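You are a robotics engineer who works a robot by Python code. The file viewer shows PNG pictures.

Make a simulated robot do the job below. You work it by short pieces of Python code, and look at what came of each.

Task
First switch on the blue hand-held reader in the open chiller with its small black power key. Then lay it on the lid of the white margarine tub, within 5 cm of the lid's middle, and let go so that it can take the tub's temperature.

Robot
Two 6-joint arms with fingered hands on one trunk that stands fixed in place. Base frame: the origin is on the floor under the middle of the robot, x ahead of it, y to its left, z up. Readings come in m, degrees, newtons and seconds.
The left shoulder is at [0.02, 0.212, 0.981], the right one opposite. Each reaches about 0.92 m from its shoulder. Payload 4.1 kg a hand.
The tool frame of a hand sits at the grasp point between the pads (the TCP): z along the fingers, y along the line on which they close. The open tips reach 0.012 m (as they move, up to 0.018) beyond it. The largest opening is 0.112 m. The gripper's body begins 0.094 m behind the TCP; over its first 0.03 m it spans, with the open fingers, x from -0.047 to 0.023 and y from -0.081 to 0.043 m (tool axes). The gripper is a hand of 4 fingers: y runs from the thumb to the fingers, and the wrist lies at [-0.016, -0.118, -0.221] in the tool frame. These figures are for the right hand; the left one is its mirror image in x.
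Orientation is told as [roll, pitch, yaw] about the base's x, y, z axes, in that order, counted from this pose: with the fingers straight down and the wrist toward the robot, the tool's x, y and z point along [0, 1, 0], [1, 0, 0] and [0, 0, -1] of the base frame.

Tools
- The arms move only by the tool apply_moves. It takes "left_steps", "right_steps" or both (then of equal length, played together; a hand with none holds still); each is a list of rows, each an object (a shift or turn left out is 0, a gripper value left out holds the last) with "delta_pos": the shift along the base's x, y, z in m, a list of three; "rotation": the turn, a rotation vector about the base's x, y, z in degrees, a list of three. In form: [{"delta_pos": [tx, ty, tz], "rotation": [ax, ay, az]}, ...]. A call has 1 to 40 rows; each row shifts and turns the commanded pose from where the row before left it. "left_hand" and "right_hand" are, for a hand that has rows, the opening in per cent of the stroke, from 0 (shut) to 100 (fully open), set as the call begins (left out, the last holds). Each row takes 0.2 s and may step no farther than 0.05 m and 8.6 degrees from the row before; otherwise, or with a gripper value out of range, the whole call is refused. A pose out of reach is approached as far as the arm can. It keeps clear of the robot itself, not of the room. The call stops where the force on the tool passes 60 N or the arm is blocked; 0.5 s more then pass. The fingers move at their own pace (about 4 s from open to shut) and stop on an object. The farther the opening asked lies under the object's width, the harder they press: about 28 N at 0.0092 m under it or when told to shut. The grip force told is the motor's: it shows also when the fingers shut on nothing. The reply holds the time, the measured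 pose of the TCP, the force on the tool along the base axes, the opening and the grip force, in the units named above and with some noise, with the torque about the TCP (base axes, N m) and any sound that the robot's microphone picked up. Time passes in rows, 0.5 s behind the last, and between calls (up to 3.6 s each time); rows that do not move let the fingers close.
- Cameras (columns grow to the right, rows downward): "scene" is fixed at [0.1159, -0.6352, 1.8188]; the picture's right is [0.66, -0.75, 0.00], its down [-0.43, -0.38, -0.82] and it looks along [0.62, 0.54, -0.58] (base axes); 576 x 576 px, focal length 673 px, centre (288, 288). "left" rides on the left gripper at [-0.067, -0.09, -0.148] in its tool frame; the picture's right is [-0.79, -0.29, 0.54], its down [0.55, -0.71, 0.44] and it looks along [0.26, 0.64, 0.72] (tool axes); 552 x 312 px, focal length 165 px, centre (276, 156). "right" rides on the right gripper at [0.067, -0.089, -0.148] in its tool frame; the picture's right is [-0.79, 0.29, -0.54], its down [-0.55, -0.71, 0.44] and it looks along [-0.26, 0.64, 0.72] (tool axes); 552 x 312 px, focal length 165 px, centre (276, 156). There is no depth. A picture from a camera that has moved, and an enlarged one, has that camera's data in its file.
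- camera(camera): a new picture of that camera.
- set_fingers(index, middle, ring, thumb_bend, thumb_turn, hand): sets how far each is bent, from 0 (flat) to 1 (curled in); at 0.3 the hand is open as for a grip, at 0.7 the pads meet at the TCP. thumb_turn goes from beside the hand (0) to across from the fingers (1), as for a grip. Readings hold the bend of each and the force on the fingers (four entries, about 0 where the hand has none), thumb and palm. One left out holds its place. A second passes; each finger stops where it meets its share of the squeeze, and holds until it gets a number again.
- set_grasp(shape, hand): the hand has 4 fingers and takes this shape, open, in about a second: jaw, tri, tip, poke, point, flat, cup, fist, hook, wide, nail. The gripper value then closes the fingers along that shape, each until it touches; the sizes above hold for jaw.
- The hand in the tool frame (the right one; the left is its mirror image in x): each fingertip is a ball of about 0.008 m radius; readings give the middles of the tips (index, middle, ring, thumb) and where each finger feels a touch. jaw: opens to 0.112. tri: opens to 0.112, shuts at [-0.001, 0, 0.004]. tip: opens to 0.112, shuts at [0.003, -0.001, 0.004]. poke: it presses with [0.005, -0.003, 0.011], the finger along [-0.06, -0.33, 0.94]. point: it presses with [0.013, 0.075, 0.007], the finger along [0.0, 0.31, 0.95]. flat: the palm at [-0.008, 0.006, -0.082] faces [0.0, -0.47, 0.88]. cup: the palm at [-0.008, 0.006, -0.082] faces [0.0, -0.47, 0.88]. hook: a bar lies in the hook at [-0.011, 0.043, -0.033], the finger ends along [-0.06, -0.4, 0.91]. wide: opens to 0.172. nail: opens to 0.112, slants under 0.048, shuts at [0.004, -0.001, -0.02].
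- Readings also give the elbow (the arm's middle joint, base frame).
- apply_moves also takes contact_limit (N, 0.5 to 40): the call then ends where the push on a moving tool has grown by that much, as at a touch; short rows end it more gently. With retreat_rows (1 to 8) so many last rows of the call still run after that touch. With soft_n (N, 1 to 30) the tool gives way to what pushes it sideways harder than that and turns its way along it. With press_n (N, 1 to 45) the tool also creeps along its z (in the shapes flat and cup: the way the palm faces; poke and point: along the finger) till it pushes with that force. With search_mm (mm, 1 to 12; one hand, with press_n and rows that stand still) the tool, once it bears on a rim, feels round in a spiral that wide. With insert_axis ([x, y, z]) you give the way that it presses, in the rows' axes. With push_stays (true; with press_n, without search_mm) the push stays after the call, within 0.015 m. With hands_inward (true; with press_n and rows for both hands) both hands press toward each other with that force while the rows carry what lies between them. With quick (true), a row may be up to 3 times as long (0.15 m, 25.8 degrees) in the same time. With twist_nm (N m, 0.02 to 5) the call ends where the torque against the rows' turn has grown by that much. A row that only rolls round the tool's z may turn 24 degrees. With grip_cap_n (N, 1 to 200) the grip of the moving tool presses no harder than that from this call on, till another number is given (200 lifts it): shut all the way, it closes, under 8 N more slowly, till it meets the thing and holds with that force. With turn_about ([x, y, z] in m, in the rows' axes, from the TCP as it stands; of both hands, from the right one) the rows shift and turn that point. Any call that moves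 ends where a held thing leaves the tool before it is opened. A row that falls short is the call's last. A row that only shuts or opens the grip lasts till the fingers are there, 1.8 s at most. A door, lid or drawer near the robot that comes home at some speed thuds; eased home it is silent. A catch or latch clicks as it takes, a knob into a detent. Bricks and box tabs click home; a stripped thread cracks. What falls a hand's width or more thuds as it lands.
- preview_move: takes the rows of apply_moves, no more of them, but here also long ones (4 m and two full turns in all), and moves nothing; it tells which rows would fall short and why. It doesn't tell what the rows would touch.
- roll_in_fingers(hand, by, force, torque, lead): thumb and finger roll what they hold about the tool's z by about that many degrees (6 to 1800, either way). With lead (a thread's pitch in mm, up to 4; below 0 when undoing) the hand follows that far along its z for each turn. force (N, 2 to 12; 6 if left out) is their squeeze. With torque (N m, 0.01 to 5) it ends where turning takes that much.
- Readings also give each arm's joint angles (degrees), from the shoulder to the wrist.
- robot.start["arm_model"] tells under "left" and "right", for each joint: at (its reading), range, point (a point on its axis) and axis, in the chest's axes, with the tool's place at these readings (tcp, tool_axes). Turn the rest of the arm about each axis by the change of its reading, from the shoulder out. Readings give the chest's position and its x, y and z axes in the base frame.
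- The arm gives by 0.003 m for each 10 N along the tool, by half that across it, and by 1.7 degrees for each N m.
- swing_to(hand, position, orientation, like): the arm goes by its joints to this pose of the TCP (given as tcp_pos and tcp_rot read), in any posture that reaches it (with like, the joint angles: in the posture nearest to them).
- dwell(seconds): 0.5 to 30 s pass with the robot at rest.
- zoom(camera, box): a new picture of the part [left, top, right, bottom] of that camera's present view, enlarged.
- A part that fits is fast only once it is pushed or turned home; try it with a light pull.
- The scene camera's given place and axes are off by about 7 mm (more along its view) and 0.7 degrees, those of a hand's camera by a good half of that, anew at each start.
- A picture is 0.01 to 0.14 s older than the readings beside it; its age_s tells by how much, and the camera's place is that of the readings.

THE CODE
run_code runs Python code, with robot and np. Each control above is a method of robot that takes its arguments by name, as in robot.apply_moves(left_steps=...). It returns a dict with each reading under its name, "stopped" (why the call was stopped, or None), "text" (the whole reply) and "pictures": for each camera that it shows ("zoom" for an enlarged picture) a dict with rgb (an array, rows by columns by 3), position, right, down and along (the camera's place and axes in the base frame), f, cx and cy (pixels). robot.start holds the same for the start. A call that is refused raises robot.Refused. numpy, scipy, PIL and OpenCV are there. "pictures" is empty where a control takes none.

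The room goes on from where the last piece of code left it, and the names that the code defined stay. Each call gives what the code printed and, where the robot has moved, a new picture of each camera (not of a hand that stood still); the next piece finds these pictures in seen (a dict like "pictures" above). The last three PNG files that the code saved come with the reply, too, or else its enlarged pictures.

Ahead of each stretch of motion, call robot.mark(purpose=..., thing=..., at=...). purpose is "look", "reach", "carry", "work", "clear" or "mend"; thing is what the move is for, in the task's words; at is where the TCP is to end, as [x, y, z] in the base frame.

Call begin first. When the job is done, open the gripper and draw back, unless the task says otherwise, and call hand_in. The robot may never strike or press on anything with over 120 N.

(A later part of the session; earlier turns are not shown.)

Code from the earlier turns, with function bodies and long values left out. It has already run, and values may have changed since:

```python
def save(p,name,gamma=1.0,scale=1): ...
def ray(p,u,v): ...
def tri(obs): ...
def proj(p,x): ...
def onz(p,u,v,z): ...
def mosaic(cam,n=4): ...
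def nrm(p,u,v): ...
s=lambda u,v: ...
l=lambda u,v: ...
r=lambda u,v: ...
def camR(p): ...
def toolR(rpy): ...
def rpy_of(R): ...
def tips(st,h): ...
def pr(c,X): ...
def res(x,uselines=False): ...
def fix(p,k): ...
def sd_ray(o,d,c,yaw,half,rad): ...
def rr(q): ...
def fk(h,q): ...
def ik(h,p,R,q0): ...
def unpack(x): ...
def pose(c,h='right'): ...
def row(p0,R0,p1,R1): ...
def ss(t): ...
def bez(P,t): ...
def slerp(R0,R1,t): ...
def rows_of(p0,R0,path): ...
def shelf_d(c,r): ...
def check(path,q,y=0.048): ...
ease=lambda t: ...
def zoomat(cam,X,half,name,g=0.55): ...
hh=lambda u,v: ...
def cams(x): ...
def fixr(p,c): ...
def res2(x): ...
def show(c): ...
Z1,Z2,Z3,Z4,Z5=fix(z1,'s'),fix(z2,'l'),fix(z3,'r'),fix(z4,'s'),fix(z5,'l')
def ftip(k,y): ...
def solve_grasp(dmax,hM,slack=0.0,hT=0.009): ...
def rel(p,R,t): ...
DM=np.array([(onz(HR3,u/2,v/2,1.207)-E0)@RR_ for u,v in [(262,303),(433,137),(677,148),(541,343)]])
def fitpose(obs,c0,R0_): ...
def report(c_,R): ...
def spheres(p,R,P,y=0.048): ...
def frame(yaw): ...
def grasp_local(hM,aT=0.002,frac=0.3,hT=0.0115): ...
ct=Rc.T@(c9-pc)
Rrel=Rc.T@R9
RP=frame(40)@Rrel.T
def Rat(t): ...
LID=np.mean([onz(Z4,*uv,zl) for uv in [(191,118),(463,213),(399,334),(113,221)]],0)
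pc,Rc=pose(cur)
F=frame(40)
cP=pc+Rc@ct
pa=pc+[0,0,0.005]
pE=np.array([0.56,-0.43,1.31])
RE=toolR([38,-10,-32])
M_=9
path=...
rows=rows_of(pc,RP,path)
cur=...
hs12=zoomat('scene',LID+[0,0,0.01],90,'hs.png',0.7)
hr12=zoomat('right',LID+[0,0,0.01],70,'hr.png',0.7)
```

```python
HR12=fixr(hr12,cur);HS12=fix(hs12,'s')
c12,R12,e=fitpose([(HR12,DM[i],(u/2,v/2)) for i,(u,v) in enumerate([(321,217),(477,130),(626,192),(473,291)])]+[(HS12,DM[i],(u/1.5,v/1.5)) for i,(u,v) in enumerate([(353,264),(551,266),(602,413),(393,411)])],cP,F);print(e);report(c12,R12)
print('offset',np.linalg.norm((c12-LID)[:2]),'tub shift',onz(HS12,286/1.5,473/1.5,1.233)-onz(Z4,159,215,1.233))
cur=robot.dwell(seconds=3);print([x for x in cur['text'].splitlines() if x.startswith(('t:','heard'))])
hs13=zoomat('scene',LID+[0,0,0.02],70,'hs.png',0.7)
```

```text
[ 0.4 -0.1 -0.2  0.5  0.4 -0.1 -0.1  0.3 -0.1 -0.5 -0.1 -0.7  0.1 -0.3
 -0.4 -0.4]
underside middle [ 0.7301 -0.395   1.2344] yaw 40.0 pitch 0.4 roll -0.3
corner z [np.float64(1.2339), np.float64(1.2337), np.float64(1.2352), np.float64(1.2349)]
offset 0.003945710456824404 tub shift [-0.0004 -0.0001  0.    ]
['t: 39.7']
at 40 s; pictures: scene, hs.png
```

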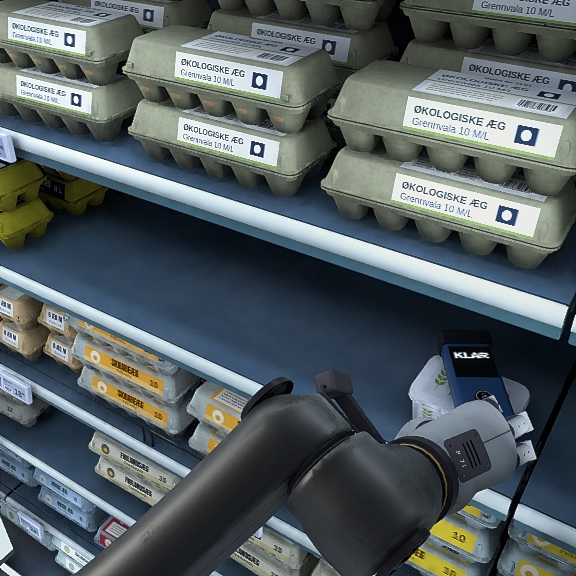

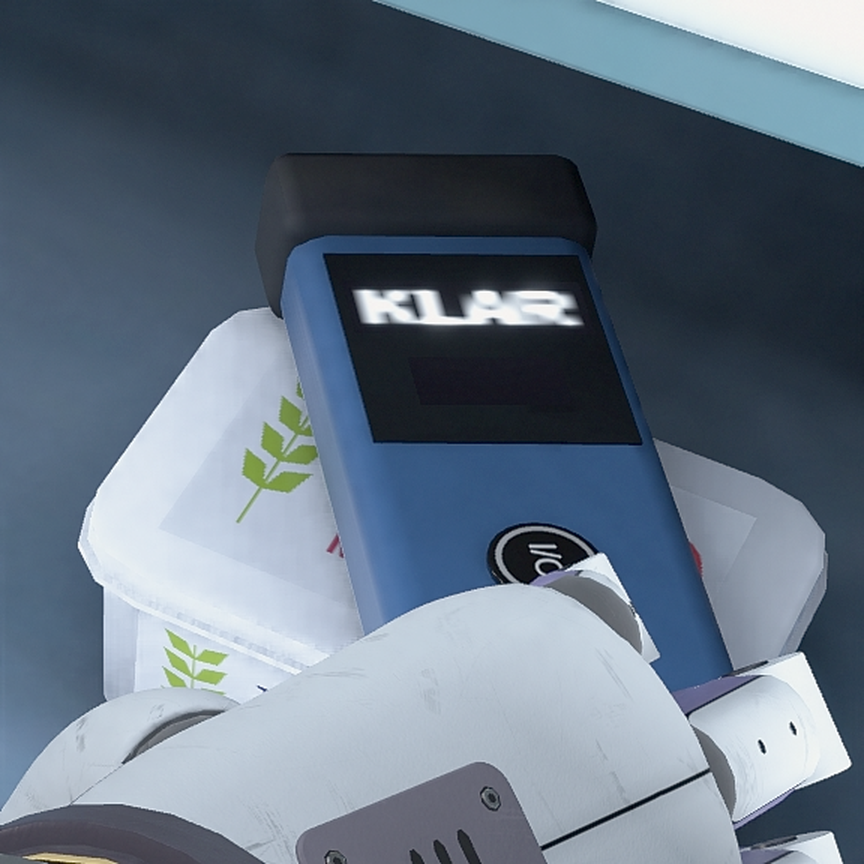

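```python
cur=robot.dwell(seconds=8);print([x for x in cur['text'].splitlines() if x.startswith(('t:','heard'))])
hs14=zoomat('scene',LID+[0,0,0.02],70,'hs.png',0.7)
```

```text
['t: 47.7']
at 48 s; pictures: scene, hs.png
```

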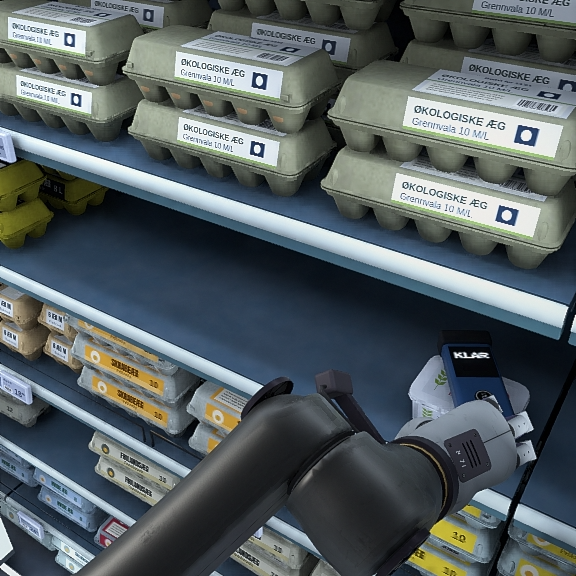

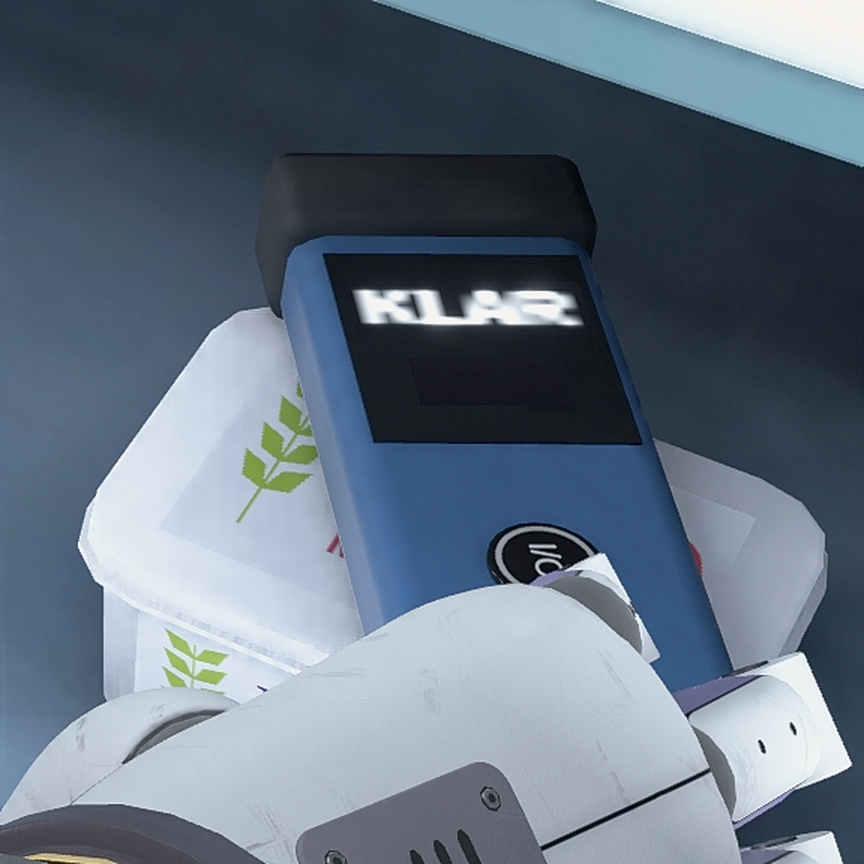

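Request:
hand_in()

```text
Handed in.
```

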